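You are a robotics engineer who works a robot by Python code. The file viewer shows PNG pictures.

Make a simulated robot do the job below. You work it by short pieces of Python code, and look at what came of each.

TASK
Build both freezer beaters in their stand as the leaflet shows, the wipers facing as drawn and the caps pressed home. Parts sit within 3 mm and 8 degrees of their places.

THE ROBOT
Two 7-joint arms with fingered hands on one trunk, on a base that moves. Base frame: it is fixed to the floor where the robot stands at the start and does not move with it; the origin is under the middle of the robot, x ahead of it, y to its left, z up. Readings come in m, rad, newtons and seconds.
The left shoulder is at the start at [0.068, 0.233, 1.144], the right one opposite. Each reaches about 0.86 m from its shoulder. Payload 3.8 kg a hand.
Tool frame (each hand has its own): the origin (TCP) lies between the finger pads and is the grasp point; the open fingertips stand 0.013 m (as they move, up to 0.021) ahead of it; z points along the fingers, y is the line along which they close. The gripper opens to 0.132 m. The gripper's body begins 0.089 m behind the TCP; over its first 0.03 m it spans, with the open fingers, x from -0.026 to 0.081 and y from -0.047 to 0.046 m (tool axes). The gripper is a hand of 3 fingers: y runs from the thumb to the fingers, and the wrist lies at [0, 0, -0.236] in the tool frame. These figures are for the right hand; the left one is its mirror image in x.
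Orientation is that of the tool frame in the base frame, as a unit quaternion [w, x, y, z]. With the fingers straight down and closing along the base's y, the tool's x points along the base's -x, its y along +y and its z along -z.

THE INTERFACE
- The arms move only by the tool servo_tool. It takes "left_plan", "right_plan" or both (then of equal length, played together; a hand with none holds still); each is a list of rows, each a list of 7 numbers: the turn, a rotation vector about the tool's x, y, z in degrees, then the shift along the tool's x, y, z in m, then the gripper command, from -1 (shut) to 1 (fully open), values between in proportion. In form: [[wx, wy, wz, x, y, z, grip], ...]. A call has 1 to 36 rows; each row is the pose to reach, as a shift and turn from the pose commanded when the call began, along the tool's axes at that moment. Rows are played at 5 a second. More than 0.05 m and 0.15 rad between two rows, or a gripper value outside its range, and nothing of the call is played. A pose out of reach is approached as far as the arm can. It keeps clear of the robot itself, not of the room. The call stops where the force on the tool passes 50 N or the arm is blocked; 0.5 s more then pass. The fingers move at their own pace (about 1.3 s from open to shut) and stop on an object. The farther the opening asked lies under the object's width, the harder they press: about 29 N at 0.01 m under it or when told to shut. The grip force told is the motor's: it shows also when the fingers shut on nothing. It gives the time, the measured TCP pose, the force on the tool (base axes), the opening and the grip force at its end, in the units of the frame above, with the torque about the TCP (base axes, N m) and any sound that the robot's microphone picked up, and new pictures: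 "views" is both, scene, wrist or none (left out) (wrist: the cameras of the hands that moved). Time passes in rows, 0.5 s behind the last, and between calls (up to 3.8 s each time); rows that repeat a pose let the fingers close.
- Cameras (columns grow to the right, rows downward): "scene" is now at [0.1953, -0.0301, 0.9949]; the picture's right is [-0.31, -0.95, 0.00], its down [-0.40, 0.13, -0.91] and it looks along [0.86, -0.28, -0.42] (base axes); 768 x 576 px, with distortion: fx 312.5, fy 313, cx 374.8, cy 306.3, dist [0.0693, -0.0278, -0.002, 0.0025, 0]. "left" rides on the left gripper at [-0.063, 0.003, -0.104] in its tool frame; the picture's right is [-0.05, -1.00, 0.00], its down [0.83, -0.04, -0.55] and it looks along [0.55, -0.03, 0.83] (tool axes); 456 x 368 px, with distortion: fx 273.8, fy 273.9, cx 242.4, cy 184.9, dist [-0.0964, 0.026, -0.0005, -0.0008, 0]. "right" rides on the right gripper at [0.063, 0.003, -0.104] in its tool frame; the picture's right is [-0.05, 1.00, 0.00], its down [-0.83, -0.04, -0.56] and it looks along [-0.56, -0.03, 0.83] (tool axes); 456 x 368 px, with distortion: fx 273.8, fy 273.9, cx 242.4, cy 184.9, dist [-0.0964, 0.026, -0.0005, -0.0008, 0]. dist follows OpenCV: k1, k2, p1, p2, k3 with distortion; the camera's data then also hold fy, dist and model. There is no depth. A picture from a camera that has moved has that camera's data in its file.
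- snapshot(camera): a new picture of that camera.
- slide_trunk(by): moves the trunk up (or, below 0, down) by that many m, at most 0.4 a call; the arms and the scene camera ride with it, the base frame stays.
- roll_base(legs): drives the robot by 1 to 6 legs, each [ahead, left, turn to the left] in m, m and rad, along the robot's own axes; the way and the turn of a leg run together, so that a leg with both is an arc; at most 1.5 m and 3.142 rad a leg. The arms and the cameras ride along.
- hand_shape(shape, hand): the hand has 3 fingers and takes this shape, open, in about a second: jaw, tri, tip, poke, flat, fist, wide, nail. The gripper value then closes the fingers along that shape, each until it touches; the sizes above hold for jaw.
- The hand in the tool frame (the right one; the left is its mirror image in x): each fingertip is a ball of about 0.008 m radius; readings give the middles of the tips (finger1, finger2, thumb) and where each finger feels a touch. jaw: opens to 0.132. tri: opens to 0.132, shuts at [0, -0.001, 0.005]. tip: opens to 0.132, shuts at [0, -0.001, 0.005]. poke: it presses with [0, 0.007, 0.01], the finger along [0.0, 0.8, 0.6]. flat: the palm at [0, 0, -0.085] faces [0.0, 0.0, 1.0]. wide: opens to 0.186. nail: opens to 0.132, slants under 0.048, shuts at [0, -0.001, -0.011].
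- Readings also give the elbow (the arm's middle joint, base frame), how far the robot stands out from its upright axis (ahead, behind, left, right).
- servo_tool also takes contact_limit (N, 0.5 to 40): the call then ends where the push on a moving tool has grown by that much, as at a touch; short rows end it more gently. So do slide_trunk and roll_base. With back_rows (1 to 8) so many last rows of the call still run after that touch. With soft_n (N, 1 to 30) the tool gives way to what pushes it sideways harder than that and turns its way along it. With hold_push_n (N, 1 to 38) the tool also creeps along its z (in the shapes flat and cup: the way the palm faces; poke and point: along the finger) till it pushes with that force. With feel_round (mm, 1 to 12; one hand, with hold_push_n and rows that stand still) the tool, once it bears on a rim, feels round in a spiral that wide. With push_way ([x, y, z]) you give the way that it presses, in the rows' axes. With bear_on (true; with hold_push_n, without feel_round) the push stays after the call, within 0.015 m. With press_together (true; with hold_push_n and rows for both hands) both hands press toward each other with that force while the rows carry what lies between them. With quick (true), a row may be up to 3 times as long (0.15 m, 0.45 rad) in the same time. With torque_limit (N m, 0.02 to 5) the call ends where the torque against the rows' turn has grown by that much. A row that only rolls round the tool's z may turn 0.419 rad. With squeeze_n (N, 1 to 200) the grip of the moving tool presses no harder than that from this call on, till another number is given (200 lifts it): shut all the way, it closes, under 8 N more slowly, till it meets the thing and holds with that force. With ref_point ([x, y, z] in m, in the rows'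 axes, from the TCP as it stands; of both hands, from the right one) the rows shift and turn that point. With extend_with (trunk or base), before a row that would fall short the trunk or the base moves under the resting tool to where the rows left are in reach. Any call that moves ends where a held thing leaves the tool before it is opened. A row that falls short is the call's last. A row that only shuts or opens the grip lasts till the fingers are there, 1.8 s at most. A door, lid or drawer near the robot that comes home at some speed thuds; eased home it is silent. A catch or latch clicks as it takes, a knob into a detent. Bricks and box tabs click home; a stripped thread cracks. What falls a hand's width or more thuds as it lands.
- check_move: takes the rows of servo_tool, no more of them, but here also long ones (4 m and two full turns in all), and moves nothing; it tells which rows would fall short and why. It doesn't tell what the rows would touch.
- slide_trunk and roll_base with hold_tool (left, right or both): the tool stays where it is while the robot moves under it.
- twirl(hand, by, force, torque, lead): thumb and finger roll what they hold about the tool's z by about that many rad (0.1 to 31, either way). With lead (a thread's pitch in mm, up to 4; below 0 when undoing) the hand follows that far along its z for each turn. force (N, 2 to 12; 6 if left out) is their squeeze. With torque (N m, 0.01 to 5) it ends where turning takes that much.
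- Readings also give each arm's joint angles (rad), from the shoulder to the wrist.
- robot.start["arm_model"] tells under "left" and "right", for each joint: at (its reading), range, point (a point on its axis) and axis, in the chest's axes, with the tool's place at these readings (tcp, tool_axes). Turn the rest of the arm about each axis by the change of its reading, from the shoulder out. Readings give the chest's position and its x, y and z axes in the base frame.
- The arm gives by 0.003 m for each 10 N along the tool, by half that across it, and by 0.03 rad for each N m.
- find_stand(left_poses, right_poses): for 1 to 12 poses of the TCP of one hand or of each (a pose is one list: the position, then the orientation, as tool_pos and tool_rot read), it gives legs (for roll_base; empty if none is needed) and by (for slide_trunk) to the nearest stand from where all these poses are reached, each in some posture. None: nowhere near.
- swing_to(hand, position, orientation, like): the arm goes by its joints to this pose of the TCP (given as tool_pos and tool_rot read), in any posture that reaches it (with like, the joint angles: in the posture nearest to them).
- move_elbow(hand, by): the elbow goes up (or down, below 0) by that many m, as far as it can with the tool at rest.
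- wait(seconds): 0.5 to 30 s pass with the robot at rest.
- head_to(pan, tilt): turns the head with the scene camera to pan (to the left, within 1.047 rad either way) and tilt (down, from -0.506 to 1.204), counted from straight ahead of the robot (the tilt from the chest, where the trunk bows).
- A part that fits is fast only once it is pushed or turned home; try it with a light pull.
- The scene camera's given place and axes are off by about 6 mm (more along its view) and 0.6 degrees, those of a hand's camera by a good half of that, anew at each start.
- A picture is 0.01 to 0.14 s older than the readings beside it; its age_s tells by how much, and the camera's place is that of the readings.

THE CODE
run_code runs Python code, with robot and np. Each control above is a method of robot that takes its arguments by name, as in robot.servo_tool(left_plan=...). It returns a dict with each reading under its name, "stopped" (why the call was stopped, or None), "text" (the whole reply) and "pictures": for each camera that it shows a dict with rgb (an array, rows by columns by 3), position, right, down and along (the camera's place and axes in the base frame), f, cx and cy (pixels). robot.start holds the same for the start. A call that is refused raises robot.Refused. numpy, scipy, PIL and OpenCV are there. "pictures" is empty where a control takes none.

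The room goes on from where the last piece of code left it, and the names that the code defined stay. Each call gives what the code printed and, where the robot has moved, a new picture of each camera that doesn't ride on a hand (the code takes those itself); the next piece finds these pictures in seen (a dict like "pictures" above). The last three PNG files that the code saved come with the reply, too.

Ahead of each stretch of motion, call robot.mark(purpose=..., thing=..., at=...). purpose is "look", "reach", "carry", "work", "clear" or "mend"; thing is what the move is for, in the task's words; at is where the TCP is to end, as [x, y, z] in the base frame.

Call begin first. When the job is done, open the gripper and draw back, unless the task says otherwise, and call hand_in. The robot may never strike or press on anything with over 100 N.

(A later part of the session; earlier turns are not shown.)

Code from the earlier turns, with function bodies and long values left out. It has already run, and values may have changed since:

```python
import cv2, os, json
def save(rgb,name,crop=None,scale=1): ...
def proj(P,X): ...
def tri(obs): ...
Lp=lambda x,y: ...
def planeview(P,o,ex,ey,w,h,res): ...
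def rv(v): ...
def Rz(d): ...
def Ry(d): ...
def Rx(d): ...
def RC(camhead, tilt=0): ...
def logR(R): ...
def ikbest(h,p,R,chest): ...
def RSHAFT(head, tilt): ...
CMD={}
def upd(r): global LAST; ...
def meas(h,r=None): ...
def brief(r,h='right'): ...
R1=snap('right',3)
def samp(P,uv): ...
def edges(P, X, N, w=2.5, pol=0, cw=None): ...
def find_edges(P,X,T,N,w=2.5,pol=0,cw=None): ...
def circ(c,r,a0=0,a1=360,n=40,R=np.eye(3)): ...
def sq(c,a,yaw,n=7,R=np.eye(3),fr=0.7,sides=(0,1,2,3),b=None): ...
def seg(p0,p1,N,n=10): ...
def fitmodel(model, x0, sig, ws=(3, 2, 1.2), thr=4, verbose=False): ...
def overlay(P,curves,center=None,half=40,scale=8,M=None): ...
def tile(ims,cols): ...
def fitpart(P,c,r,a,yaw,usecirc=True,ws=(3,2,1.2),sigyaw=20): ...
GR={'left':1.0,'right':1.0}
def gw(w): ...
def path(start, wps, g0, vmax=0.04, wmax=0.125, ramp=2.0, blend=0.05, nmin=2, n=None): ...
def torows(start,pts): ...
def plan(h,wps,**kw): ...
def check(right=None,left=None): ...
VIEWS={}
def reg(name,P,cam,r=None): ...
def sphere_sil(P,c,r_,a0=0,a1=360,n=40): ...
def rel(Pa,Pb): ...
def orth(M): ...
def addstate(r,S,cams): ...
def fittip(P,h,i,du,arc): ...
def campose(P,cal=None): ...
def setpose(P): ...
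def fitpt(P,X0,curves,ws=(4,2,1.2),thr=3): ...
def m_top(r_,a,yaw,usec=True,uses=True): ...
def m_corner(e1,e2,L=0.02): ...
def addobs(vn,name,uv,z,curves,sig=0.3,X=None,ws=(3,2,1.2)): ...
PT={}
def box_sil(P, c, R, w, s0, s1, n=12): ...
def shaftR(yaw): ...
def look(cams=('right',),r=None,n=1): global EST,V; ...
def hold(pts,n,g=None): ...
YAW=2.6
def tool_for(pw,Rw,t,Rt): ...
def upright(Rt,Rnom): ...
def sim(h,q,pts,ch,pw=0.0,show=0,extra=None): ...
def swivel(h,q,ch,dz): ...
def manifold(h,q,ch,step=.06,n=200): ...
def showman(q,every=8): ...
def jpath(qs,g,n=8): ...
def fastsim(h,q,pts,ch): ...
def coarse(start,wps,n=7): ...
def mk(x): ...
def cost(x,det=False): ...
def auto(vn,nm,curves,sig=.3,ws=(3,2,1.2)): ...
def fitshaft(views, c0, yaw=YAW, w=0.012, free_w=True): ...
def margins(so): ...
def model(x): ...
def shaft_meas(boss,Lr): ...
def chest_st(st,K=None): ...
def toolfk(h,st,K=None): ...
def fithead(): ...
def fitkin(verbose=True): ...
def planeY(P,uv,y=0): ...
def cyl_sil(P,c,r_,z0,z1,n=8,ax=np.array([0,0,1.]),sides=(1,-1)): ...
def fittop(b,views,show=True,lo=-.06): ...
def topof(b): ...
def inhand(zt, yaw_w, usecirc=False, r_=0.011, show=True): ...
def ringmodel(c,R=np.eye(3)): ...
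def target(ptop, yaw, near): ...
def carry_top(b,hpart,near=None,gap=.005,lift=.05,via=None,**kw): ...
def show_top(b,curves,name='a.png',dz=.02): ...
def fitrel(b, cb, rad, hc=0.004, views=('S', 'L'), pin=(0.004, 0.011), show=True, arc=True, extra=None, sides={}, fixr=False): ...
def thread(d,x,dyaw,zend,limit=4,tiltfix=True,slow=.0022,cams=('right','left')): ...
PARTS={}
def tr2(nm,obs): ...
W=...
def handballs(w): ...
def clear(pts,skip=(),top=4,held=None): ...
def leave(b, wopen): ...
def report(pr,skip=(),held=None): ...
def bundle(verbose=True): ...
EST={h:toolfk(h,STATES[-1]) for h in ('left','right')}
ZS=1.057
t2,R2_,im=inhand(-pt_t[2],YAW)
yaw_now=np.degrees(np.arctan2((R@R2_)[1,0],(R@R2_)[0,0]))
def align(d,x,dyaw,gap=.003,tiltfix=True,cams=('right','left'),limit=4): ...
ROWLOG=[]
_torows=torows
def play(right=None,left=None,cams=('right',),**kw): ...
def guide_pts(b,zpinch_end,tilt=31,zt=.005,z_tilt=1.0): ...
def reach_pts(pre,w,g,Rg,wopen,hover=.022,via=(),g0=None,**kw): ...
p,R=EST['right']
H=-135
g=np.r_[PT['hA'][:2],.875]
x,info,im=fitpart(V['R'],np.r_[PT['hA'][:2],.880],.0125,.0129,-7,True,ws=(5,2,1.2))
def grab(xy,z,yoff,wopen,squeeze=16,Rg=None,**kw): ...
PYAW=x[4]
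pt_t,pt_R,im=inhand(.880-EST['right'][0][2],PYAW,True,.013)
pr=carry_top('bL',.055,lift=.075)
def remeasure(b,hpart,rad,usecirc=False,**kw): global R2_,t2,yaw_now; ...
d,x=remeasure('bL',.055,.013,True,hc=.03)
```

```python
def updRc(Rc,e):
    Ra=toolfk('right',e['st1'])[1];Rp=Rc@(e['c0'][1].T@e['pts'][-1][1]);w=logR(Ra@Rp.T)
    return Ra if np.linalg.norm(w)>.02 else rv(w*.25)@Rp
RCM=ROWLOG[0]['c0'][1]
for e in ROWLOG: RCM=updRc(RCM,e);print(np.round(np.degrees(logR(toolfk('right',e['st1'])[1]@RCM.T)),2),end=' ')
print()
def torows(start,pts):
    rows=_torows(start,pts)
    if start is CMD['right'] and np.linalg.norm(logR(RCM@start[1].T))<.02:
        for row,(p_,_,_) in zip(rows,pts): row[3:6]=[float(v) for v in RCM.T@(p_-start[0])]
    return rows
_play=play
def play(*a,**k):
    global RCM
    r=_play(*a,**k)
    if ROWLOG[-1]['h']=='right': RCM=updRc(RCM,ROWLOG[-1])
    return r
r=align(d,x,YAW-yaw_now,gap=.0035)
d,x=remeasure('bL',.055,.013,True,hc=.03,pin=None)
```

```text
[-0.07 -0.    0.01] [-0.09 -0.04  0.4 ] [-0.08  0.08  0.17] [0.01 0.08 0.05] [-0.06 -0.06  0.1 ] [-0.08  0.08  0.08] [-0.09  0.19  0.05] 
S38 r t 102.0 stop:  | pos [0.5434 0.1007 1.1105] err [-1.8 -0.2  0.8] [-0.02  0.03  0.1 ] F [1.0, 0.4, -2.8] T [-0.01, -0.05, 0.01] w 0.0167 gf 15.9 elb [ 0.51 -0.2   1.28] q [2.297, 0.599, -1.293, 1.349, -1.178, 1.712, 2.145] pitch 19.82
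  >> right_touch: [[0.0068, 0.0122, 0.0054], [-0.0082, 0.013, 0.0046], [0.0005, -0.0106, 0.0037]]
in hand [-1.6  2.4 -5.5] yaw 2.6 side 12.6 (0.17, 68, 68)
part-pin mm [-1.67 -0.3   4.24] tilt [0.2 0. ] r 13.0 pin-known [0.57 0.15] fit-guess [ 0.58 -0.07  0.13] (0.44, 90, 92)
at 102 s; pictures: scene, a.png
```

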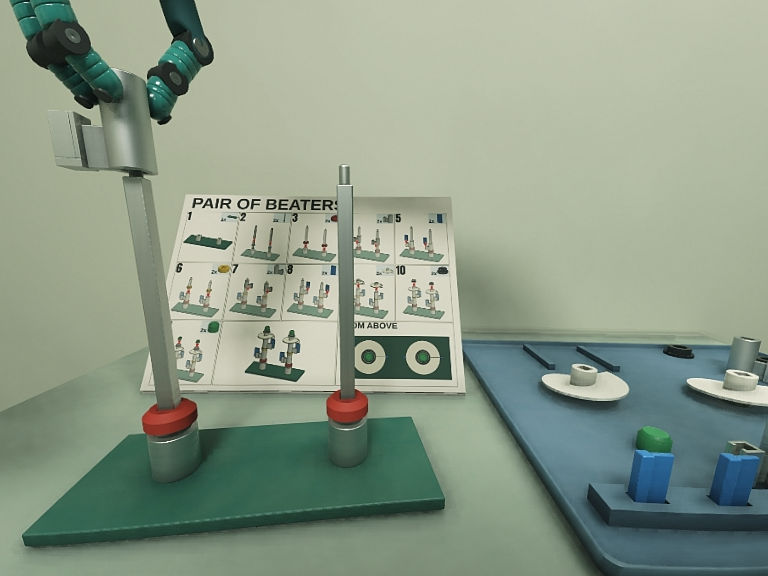

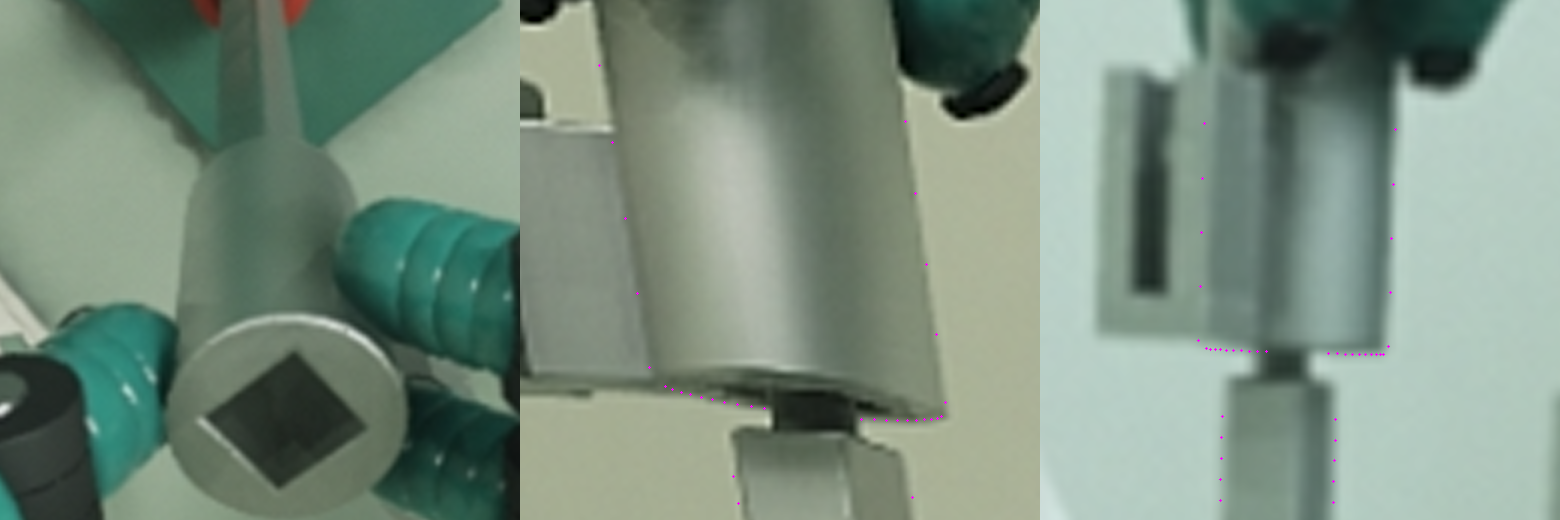

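```python
def fitrel(b,cb,rad,hc=.004,views=('S','L'),pin=(.004,.011),show=True,arc=True,sides={},rs=.0002,shaft=(-.025,-.005),h0=.001,hR=(.003,.025)):
    T=topof(b)
    def model(x):
        c=np.array(x[:3]);Rr=Rx(x[3])@Ry(x[4]);o=[];t=np.r_[x[6:8],ZS]
        for k in views:
            P=V[k];hd=np.degrees(np.arctan2(*(c-P['position'])[1::-1]))
            if k=='R':
                o+=[(P,e,0) for e in cyl_sil(P,c,x[5],hR[0],hR[1],5,Rr[:,2],sides.get(k,(1,-1)))]
                o+=[(P,e,0) for e in box_sil(P,t,Rz(YAW),.01175,-.07,-.04,5)];continue
            sd_=sides.get(k,(1,-1))
            o+=[(P,e,0) for e in cyl_sil(P,c,x[5],h0,hc,10//len(sd_),Rr[:,2],sd_)]
            if arc:
                below=P['position'][2]<c[2];a0=hd if below else hd+180
                X,Tt,N=circ(c,x[5],a0-75,a0+75,26,Rr);N=N*.2-Rr[:,2]
                u=np.cross([0,0,1.],c-P['position']);lat=(X-c)@u/np.linalg.norm(u)/x[5]
                m=(np.abs(lat)>.35)&np.isin(np.sign(lat),sd_)
                o.append((P,(X[m],Tt[m],N[m]),0))
            if pin: o+=[(P,e,0) for e in cyl_sil(P,t,.004,pin[0],pin[1],6)]
            if shaft: o+=[(P,e,0) for e in box_sil(P,t,Rz(YAW),.01175,shaft[0],shaft[1],8)]
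        return o
    x,info=fitmodel(model,[*cb,0,0,rad,*T[:2]],[.005,.005,.005,3,3,rs,.005,.005],ws=(3,2,1.2))
    d=np.r_[x[:2]-x[6:8],x[2]-ZS]
    print('part-pin mm',np.round(d*1e3,2),'tilt',np.round(x[3:5],1),'r',round(x[5]*1e3,1),'pin-known',np.round((x[6:8]-T[:2])*1e3,2),'fit-guess',np.round((x[:3]-cb)*1e3,2),info)
    if show:
        md=model(x)
        save(tile([overlay(V[k],[m[1][0] for m in md if m[0] is V[k]],center=proj(V[k],T+[0,0,.018])[0],half=h_,scale=s_)[::d_,::d_] for k,h_,s_,d_ in (('R',65,4,1),('S',43.4,6,1),('L',32.5,8,-1))],3),'a.png')
    return d,x
HK=dict(hc=.028,views=('S','L','R'),sides={'S':(-1,),'L':(-1,)},rs=.0001)
d,x=remeasure('bL',.055,.013,True,pin=None,**HK)
def push(d,dyaw,depth,limit=4,k=1.0):
    p,R=EST['right'];p1=p-np.r_[d[:2],0]*k;R1_=Rz(dyaw)@R;g=d[2]
    zz=[0,max(g-.002,.0005),g,g+.002,g+.004,g+.007]
    while zz[-1]<g+depth: zz.append(min(zz[-1]+.005,g+depth))
    r=play([(p1-[0,0,z],R1_,-1) for z in zz],cams=('right','left'),contact_limit=limit)
    print('bottom below shoulder',round((p[2]-EST['right'][0][2]-g)*1e3,1));return r
r=push(d,0,.045)
```

```text
in hand [-1.6  2.4 -5.5] yaw 2.6 side 12.6 (0.17, 68, 68)
part-pin mm [-1.56 -0.25  4.32] tilt [0.6 1.1] r 12.9 pin-known [0.29 0.2 ] fit-guess [0.41 0.03 0.21] (0.46, 85, 92)
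S39 r t 105.2 stop:  | pos [0.5456 0.0989 1.0598] err [ 0.6 -2.  -1.4] [ 0.06  0.05 -0.01] F [0.2, 0.7, -2.1] T [-0.02, -0.02, 0.02] w 0.0167 gf 15.3 elb [ 0.52 -0.21  1.26] q [2.218, 0.613, -1.326, 1.445, -1.232, 1.625, 2.18] pitch 19.82
  >> right_touch: [[0.0072, 0.0116, 0.0043], [-0.0084, 0.0127, 0.0055], [0.0001, -0.0111, 0.004]]
bottom below shoulder 46.4
at 105 s; pictures: scene, a.png
```

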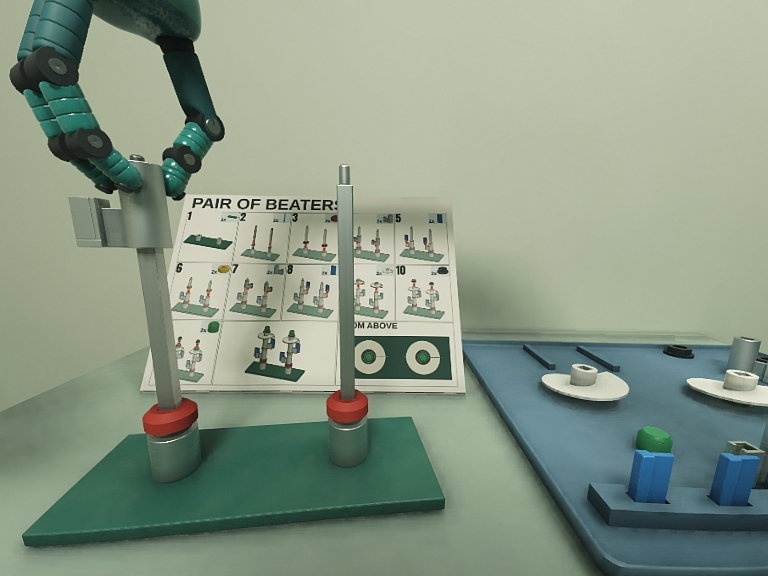

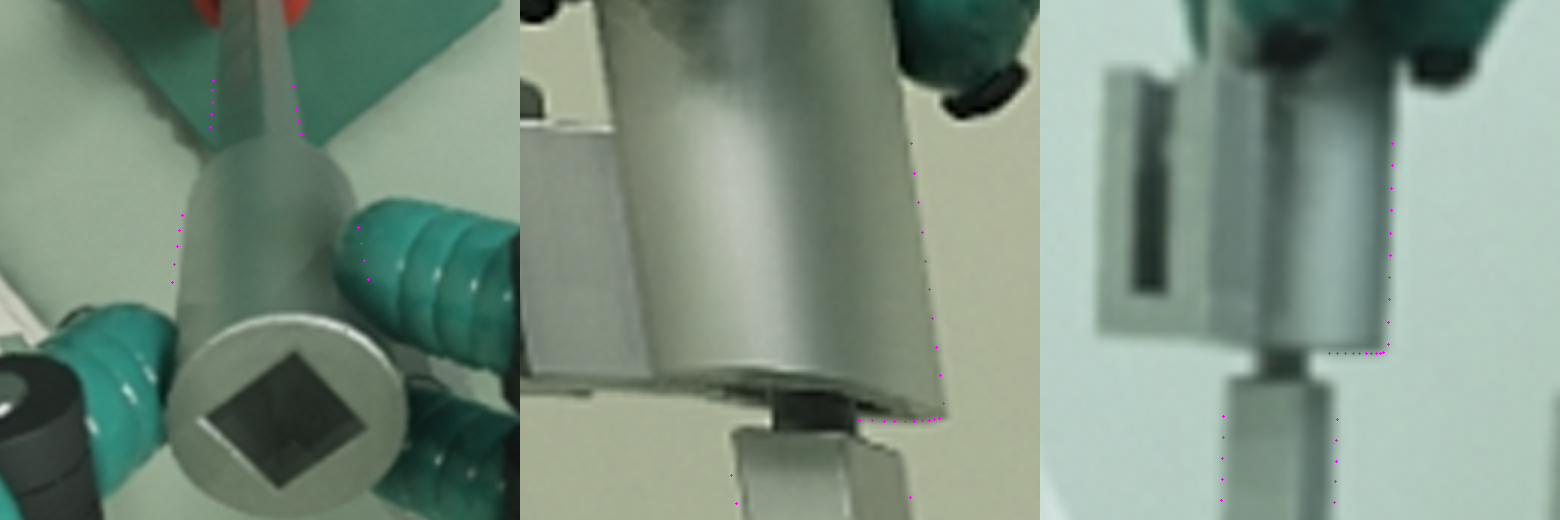

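```python
pt_t=t2
pts,n=guide_pts('bL',.933);so=report(pts,held=.017);check(pts)
r=play(pts,cams=('right','left'),squeeze_n=8)
def show_at(c,name='a.png',curves=(),z=1):
    save(tile([overlay(V[k],list(curves),center=proj(V[k],c)[0],half=h_*z,scale=s_/z)[::d_,::d_] for k,h_,s_,d_ in (('R',87,3,1),('S',43.5,6,1),('L',32.6,8,-1)) if k in V],3),name)
show_at(PT['bL']+[0,0,.04],z=1.5)
```

```text
rows 14 margins [0.77 1.06 1.13 0.42 0.85 0.45 0.32] err 0.0 elbow z 1.18 1.26 end [ 1.93  0.84 -1.44  2.09 -2.01  1.08  2.68]
[('sL', -1, 0), ('sR', 39, 9), ('w1', 247, 13), ('w2', 297, 13)]
14 rows: every row is in reach
right fingertips at the last pose, as now bent (base frame): [[0.527, 0.104, 0.928], [0.538, 0.121, 0.941], [0.56, 0.094, 0.935]]
S40 r t 108.3 stop:  | pos [0.5445 0.1007 0.9384] err [0.4 1.5 1.2] [ 0.07 -0.27  0.01] F [-2.3, -2.6, -0.9] T [-0.09, 0.1, 0.04] w 0.0167 gf 7.8 elb [ 0.55 -0.29  1.19] q [1.936, 0.834, -1.449, 2.089, -2.012, 1.075, 2.684] pitch 19.66
  >> right_touch: [[0.0079, 0.0132, 0.0066], [-0.0099, 0.0125, 0.0044], [-0.0002, -0.0107, 0.0057]]
at 108 s; pictures: scene, a.png
```

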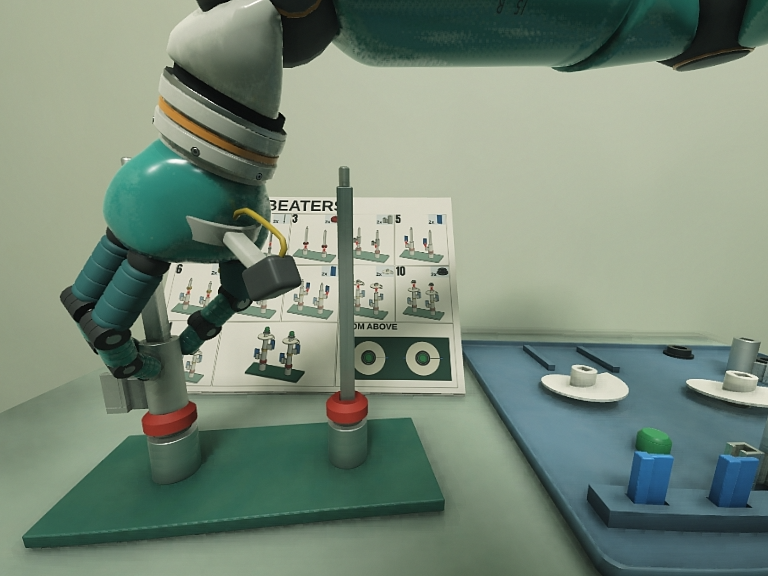

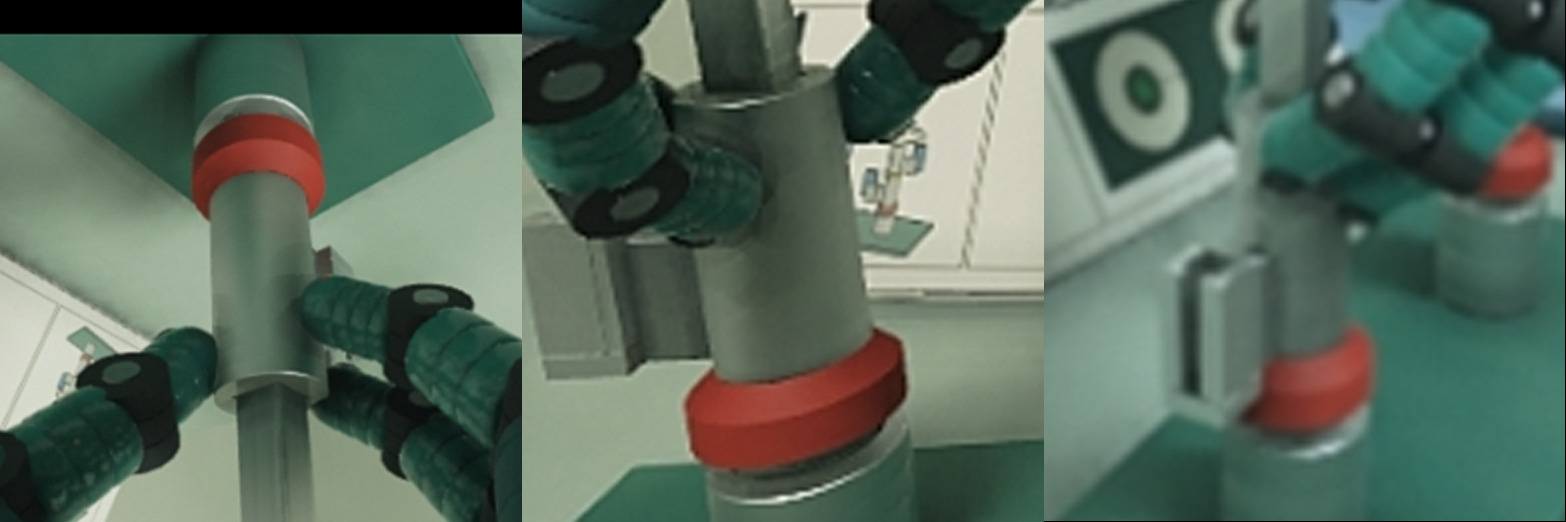

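```python
PARTS['LhL']=(PT['bL'][:2],.013,.941,0);PARTS['LpL']=(PT['bL'][:2]+Rz(YAW)[:2,1]*.034,.010,.917,0)
p,R=EST['right'];H=3;g=np.r_[PT['hB'][:2],.8765]
pr=reach_pts([(p,R,gw(.044))],[(p-R[:,2]*.06,R,None),([.50,0.0,1.095],RC(-110,15),None),([.53,-.16,1.08],RC(-75,5),None)],g,RC(H),.04,hover=.024)
so=report(pr);check(pr)
```

```text
rows 24 margins [0.78 0.47 1.12 0.21 0.85 0.36 0.32] err 0.0 elbow z 1.19 1.28 end [ 1.55  2.07 -1.44  2.3  -1.42  1.2  -0.8 ]
[('LhL', 9, 0), ('sR', 10, 6), ('sL', 12, 1), ('hB', 14, 23)]
24 rows: every row is in reach
right fingertips at the last pose, as now bent (base frame): [[0.522, -0.4, 0.895], [0.498, -0.403, 0.894], [0.508, -0.366, 0.896]]
at 108 s; pictures: scene
```

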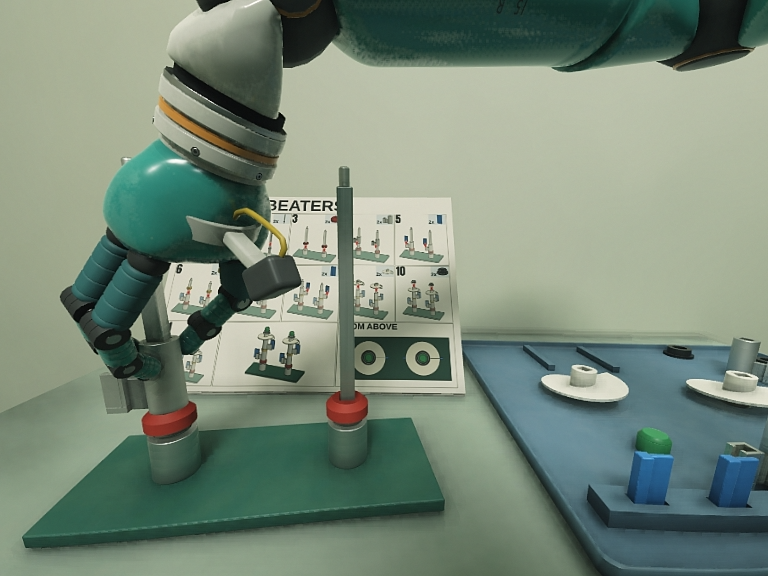

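```python
pr=reach_pts([(p,R,gw(.044))],[(p-R[:,2]*.06,R,None),([.485,0.02,1.11],RC(-112,15),None),([.52,-.16,1.09],RC(-75,5),None)],g,RC(H),.04,hover=.024)
so=report(pr)
robot.mark(purpose='clear',thing='lower wiper holder',at=[float(v) for v in p-R[:,2]*.06])
robot.mark(purpose='reach',thing='second lower wiper holder',at=[float(v) for v in g])
r=play(pr,cams=('right','left'),squeeze_n=16)
x,info,im=fitpart(V['R'],np.r_[PT['hB'][:2],.880],.013,.0127,-2,True,ws=(5,2,1.2));print(x,info,PT['hB'])
print(clear([(np.r_[x[:2],.8765]-RC(H)[:,1]*.002,RC(H),gw(.04))],['hB']))
save(V['R']['rgb'],'r.png',None,2)
```

```text
rows 25 margins [0.73 0.47 1.12 0.21 0.85 0.33 0.32] err 0.0 elbow z 1.19 1.29 end [ 1.52  2.07 -1.41  2.3  -1.42  1.2  -0.8 ]
[('LhL', 9, 0), ('sL', 12, 1), ('hB', 14, 24), ('LpL', 18, 0)]
S41 r t 114.6 stop:  | pos [ 0.508  -0.3855  0.899 ] err [-2.4 -0.3 -1.5] [ 0.22  0.24 -0.24] F [-0.5, -0.5, 0.2] T [0.02, -0.01, 0.01] w 0.0405 gf 0.1 elb [ 0.3  -0.57  1.25] q [1.424, 2.084, -1.328, 2.307, -1.401, 1.175, -0.803] pitch 19.86
[ 0.5101 -0.3853  0.0127  0.0133 -2.5894] (0.17, 68, 68) [ 0.5105 -0.3852  0.8797]
[('hBp', 7, 0), ('w4', 13, 0), ('w3', 16, 0), ('w2', 29, 0)]
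at 115 s; pictures: scene, r.png
```

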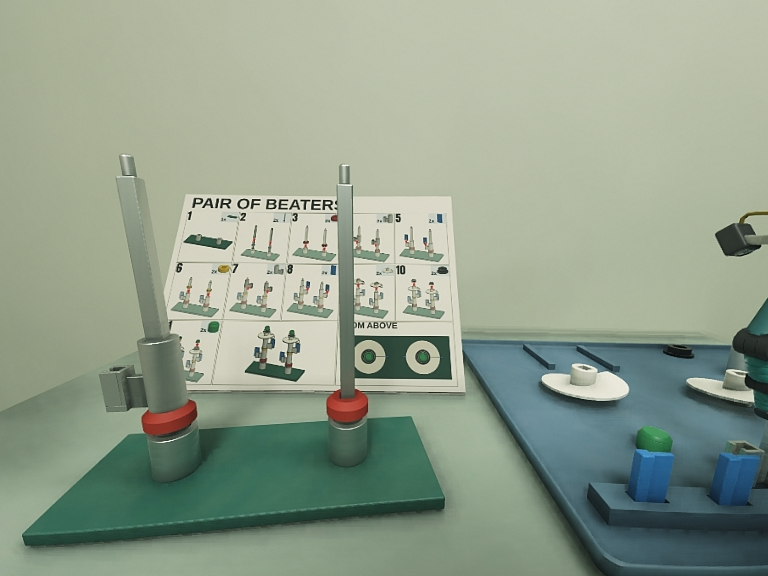

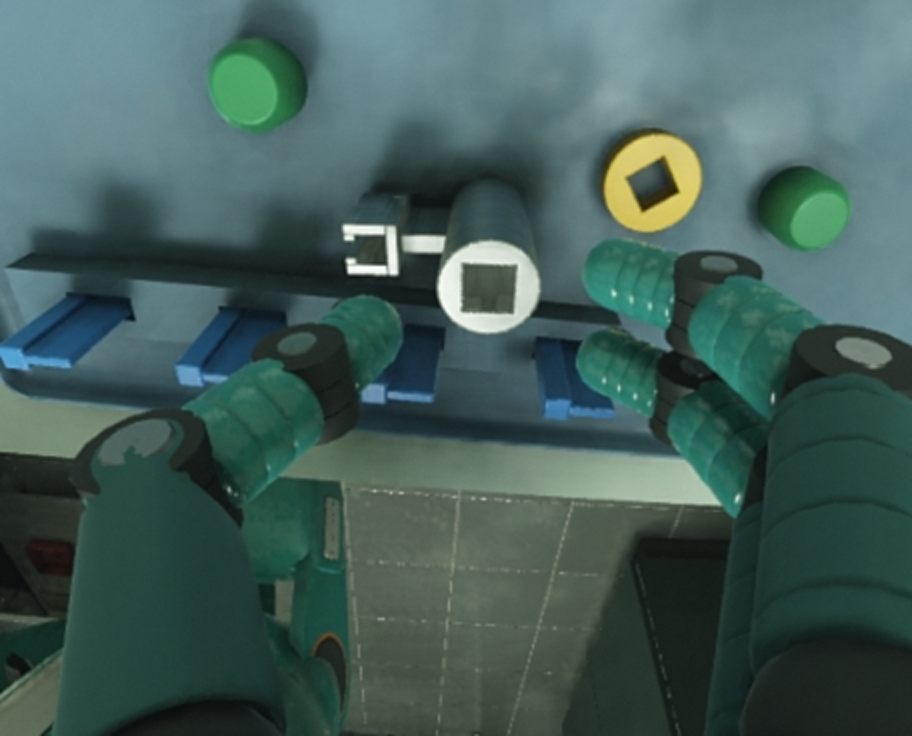

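```python
PYAW=x[4]
r=grab(x[:2],.8765,.002,.04,Rg=RC(H))
pt_t,pt_R,im=inhand(.880-EST['right'][0][2],PYAW,True,.013)
PARTS.pop('hB');PARTS.pop('hBp')
# the pocket's weight tips the holder about 2 degrees in the grip
p,R=EST['right'];pk=Rz(PYAW+90)[:,0];pt_R=R.T@rv(np.radians(1.5)*np.cross([0,0,1.],pk))@R@pt_R
_=fittop('bR',[V['S'],VIEWS['L41']])
pr=carry_top('bR',.055,lift=.075);print(clear(pr,held=.02))
robot.mark(purpose='carry',thing='second lower wiper holder',at=[float(v) for v in np.r_[topof('bR')[:2],.936]])
if r['right_width']>.012 and '-' not in [t for t in r['right_touch'] if isinstance(t,str)]:
    r=play(hold(pr,1),cams=('right','left'))
    HK=dict(hc=.028,views=('S','L','R'),sides={'S':(-1,),'L':(-1,)},rs=.0001,hR=(.003,.016))
    d,x=remeasure('bR',.055,.013,True,**HK)
```

```text
S42 r t 117.4 stop:  | pos [ 0.5123 -0.3822  0.8779] err [2.3 1.1 1.4] [-0.41 -0.37 -0.26] F [-0.3, 0.8, 0.2] T [0.0, -0.03, 0.02] w 0.0179 gf 12.2 elb [ 0.31 -0.57  1.24] q [1.386, 2.037, -1.347, 2.307, -1.477, 1.131, -0.75] pitch 19.87
  >> right_mean force: [-0.06, -0.26, 0.24] | right_touch: [[0.0071, 0.0135, 0.0056], [-0.0076, 0.0153, 0.0052], [0.0001, -0.0091, 0.004]]
in hand [-1.5 -1.4 -2.1] yaw -5.0 side 13.4 (0.47, 23, 68)
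bR [ 0.5501 -0.0368  1.0548  4.7637  0.0115  0.0496  0.0245  0.004 ] (0.18, 92, 96) sd yaw 0.58
rows 14 margins [0.84 0.48 1.23 0.2  1.41 0.06 2.21] err 0.0 elbow z 1.23 1.26 end [ 2.11  0.95 -1.04  1.7  -1.19  1.89 -0.17]
[('w4', 18, 0), ('w3', 21, 0), ('w2', 42, 0), ('y1', 45, 0)]
S43 r t 120.7 stop:  | pos [ 0.5516 -0.0383  1.1279] err [-0.2 -0.4 -0.9] [0.26 0.5  0.2 ] F [-0.7, -0.4, -1.7] T [0.0, 0.01, 0.01] w 0.0169 gf 15.7 elb [ 0.51 -0.33  1.28] q [2.232, 1.002, -1.23, 1.702, -1.108, 1.775, -0.232] pitch 19.74
  >> right_touch: [[0.0065, 0.0138, 0.0048], [-0.0077, 0.0141, 0.0058], [0.0001, -0.0091, 0.0036]]
in hand [-1.2 -0.6 -2.1] yaw 4.6 side 13.2 (0.41, 22, 68)
part-pin mm [ 0.27 -1.27 17.23] tilt [ 2.1 -0.9] r 13.0 pin-known [1.44 0.05] fit-guess [ 1.43  0.   -0.84] (0.28, 99, 116)
at 121 s; pictures: scene, a.png
```

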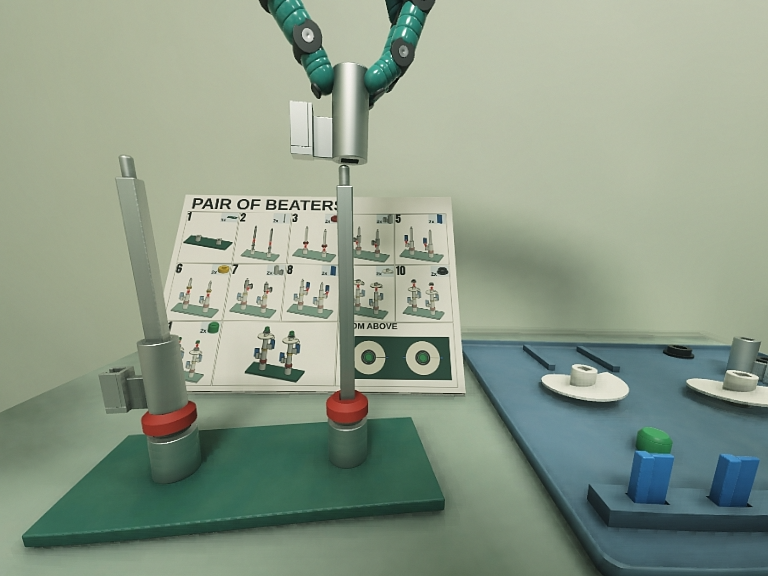

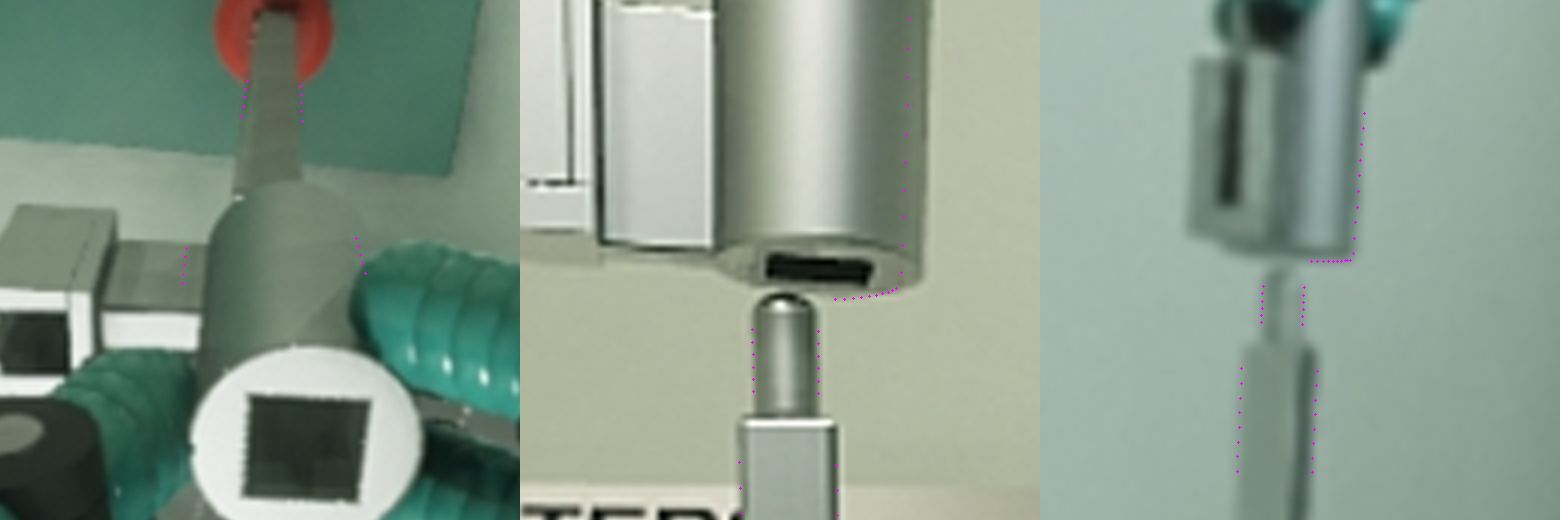

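```python
def inhand(zt,yaw_w,usecirc=False,r_=.011,show=True):
    p,R=EST['right'];best=None
    for dx,dy in ((0,.002),(-.0015,.0035),(0,0),(.001,.004),(-.002,.001)):
        c=p+R@[dx,dy,-zt];x,info,im=fitpart(V['R'],c,r_,.0127,yaw_w,usecirc,ws=(4,2.5,1.2))
        sc=info[1]/info[2]-(info[0] if info[0] is not None else 9)
        if best is None or sc>best[0]: best=(sc,x,info,im,c)
        if sc>.8:break
    sc,x,info,im,c=best;c=np.r_[x[:2],c[2]]
    t=R.T@(c-p);print('in hand',np.round(t*1e3,1),'yaw',round(x[4],1),'side',round(x[3]*1e3,1),info)
    return t,R.T@Rz(x[4]),im
HK=dict(hc=.028,views=('S','L','R'),sides={'S':(-1,),'L':(-1,),'R':(1,-1)},rs=.0001,hR=(.002,.012))
d,x=remeasure('bR',.055,.013,True,**HK)
```

```text
in hand [-1.7  4.1 -2.2] yaw 4.3 side 13.0 (0.31, 68, 68)
part-pin mm [ 1.17 -4.18 17.71] tilt [ 1.7 -1.9] r 12.8 pin-known [1.44 0.05] fit-guess [ 1.99  1.73 -0.31] (0.23, 107, 116)
at 121 s; pictures: a.png
```

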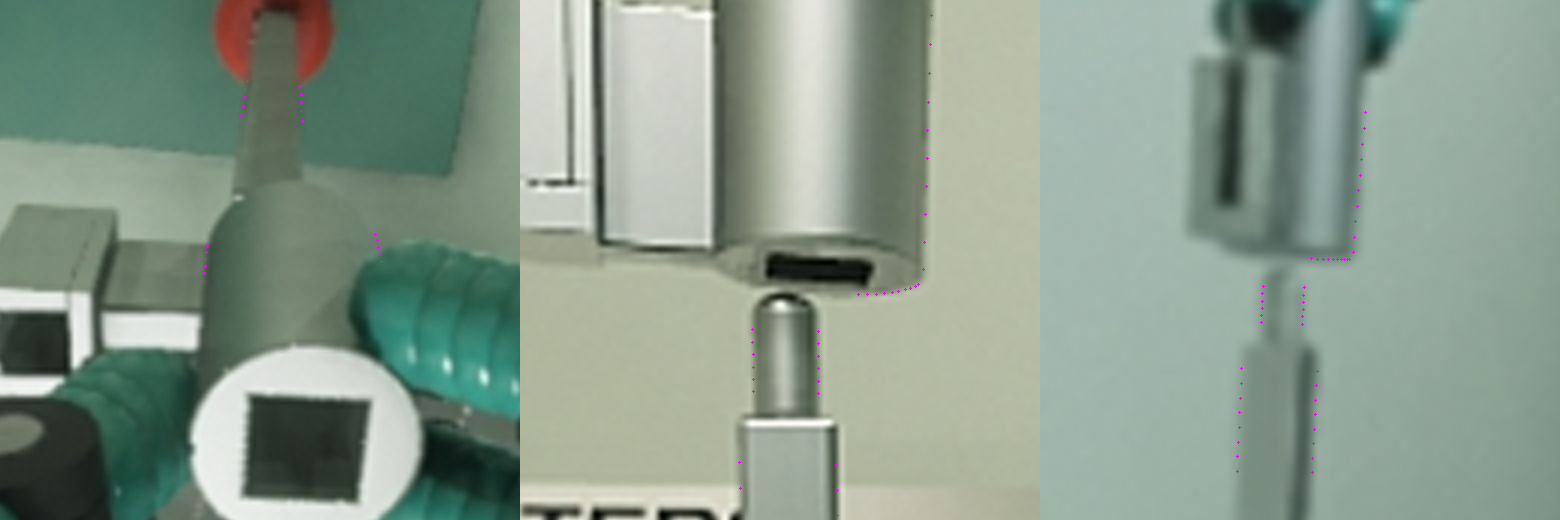

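```python
x[4]=-1.0
r=align(d,x,YAW-yaw_now,gap=.0035)
d,x=remeasure('bR',.055,.013,True,pin=None,**HK)
```

```text
S44 r t 122.0 stop:  | pos [ 0.5508 -0.0326  1.1143] err [-0.7  0.   0.7] [-0.16 -0.44  0.46] F [-0.2, 0.6, -1.5] T [0.01, -0.02, 0.03] w 0.0169 gf 15.9 elb [ 0.52 -0.32  1.28] q [2.222, 0.969, -1.251, 1.695, -1.119, 1.775, -0.199] pitch 19.74
  >> right_touch: [[0.0068, 0.0142, 0.0047], [-0.0069, 0.0153, 0.0048], [-0.0004, -0.0095, 0.0039]]
in hand [-1.8  4.1 -2.1] yaw 2.7 side 13.1 (0.23, 68, 68)
part-pin mm [-0.78 -0.02  4.6 ] tilt [0.1 1.2] r 12.8 pin-known [1.58 0.  ] fit-guess [1.12 0.05 0.17] (0.23, 83, 92)
at 122 s; pictures: scene, a.png
```

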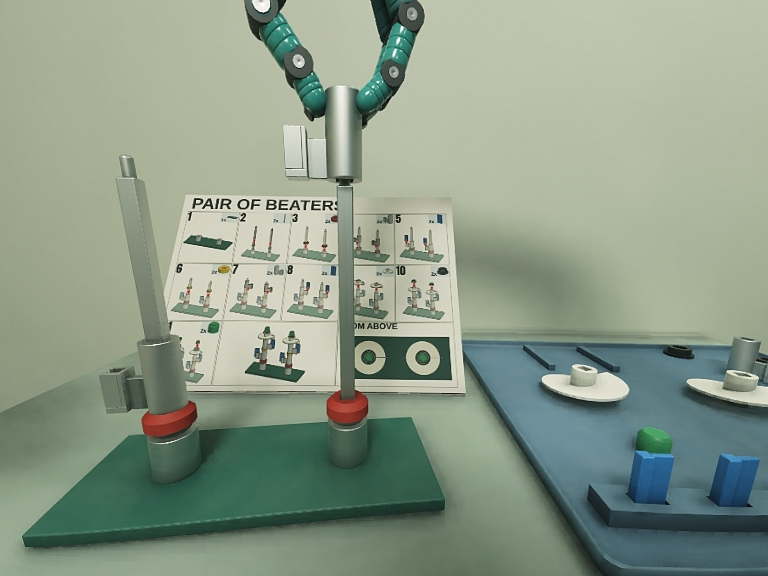

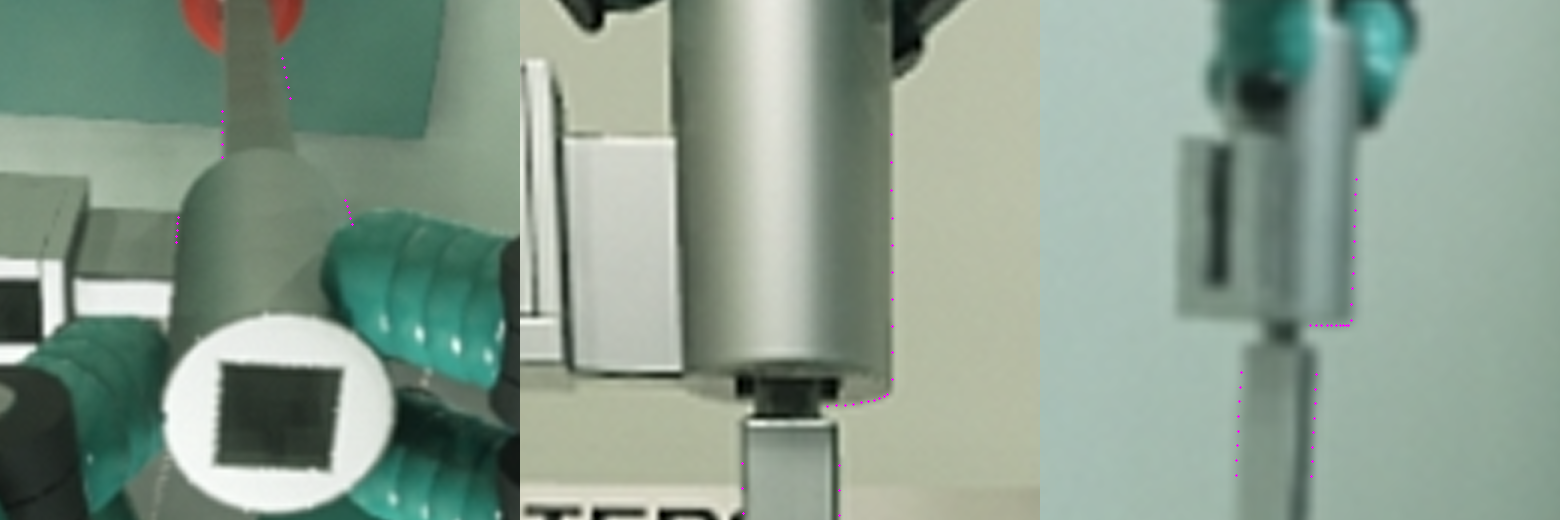

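```python
r=push(d,0,.045)
if not r['stopped']:
    pt_t=t2;pts,n=guide_pts('bR',.941-.007+.002,tilt=29);so=report(pts,held=.017)
    if max(s[1] for s in so)<.001:
        r=play(pts,cams=('right','left'),squeeze_n=9);show_at(PT['bR']+[0,0,.04],z=1.5)
```

```text
S45 r t 125.3 stop:  | pos [ 0.551  -0.0322  1.0659] err [-0.6  0.3  1.2] [ 0.1  -0.06 -0.07] F [0.6, -0.6, -1.1] T [0.0, 0.01, 0.01] w 0.0172 gf 15.9 elb [ 0.52 -0.32  1.26] q [2.168, 0.984, -1.3, 1.784, -1.171, 1.677, -0.173] pitch 20.08
  >> right_touch: [[0.0067, 0.0142, 0.0054], [-0.0083, 0.014, 0.0062], [-0.0001, -0.0092, 0.0037]]
bottom below shoulder 43.8
rows 13 margins [0.83 1.2  1.18 0.78 1.73 0.17 2.55] err 0.0 elbow z 1.16 1.25 end [ 1.88  0.79 -1.39  1.39 -1.01  1.74 -0.46]
[('sR', -2, 12), ('sL', 72, 4), ('LhL', 76, 12), ('LpL', 120, 12)]
S46 r t 128.3 stop:  | pos [ 0.5529 -0.0312  0.9411] err [-1.3  0.5  0.7] [ 0.18  0.26 -0.19] F [0.7, -1.2, 2.7] T [0.0, -0.06, 0.04] w 0.0183 gf 9.0 elb [ 0.54 -0.29  1.16] q [1.876, 0.792, -1.386, 1.393, -1.005, 1.737, -0.454] pitch 19.83
  >> right_touch: [[0.0075, 0.0146, 0.0059], [-0.0109, 0.0138, 0.0048], [-0.0004, -0.0087, 0.0042]]
at 128 s; pictures: scene, a.png
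```

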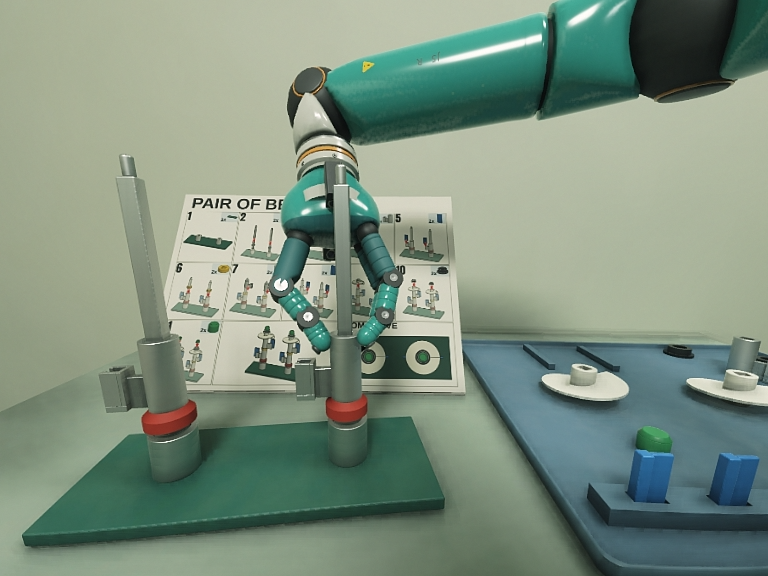

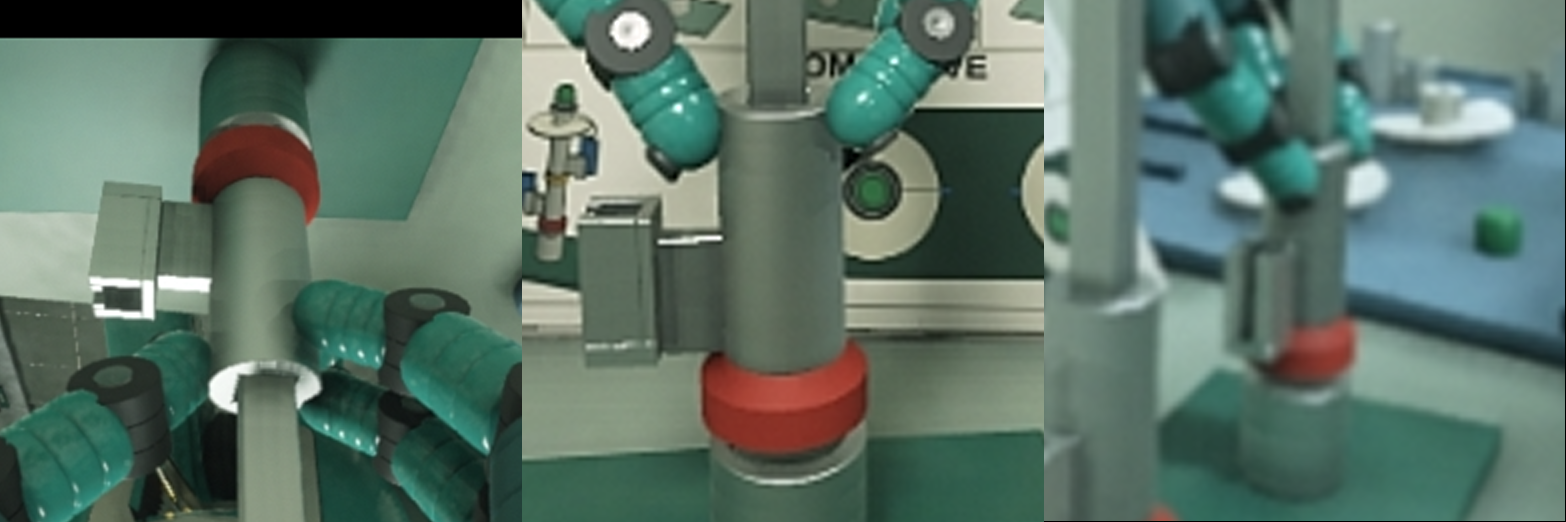

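```python
R41=VIEWS['R41'];R42=VIEWS['R42']
def grid(im,res,step=.005):
    im=im.copy();k=step/res
    for i in np.arange(0,im.shape[1],k): cv2.line(im,(int(i),0),(int(i),8),(255,255,0),1)
    for i in np.arange(0,im.shape[0],k): cv2.line(im,(0,int(i)),(8,int(i)),(255,255,0),1)
    return im
print(tri([(R41,(199.3,138.2)),(R1,Lp(533,279.5))]),tri([(R41,(171.6,112.5)),(R1,Lp(561,260))]))
Rb=Rz(-2.4);c=np.r_[.5101,-.3853,0]
ims=[grid(planeview(R41,c+[0,0,z]+Rb@[.015,.05,0],-Rb[:,1],-Rb[:,0],.05,.03,.0001),.0001) for z in (.855,)]
Rb=Rz(-7.1)
for P,w_ in ((R41,W[0]),(R41,W[1]),(VIEWS['R17'],W[0]),(R1,W[0]),(R1,W[1])):
    ims.append(grid(planeview(P,np.r_[w_[:2],.876]+Rb@[.015,.025,0],-Rb[:,1],-Rb[:,0],.05,.03,.0001),.0001))
save(tile(ims,3),'a.png')
save(overlay(VIEWS['S40'],[],center=(690,485),half=(78,45),scale=8),'b.png')
```

```text
(array([ 0.5117, -0.3595,  0.8742]), [array([-5.6, -1.2]), array([-2., -1.])]) (array([ 0.5118, -0.3421,  0.8379]), [array([3.5, 1.1]), array([1.3, 0.9])])
at 128 s; pictures: a.png, b.png
```

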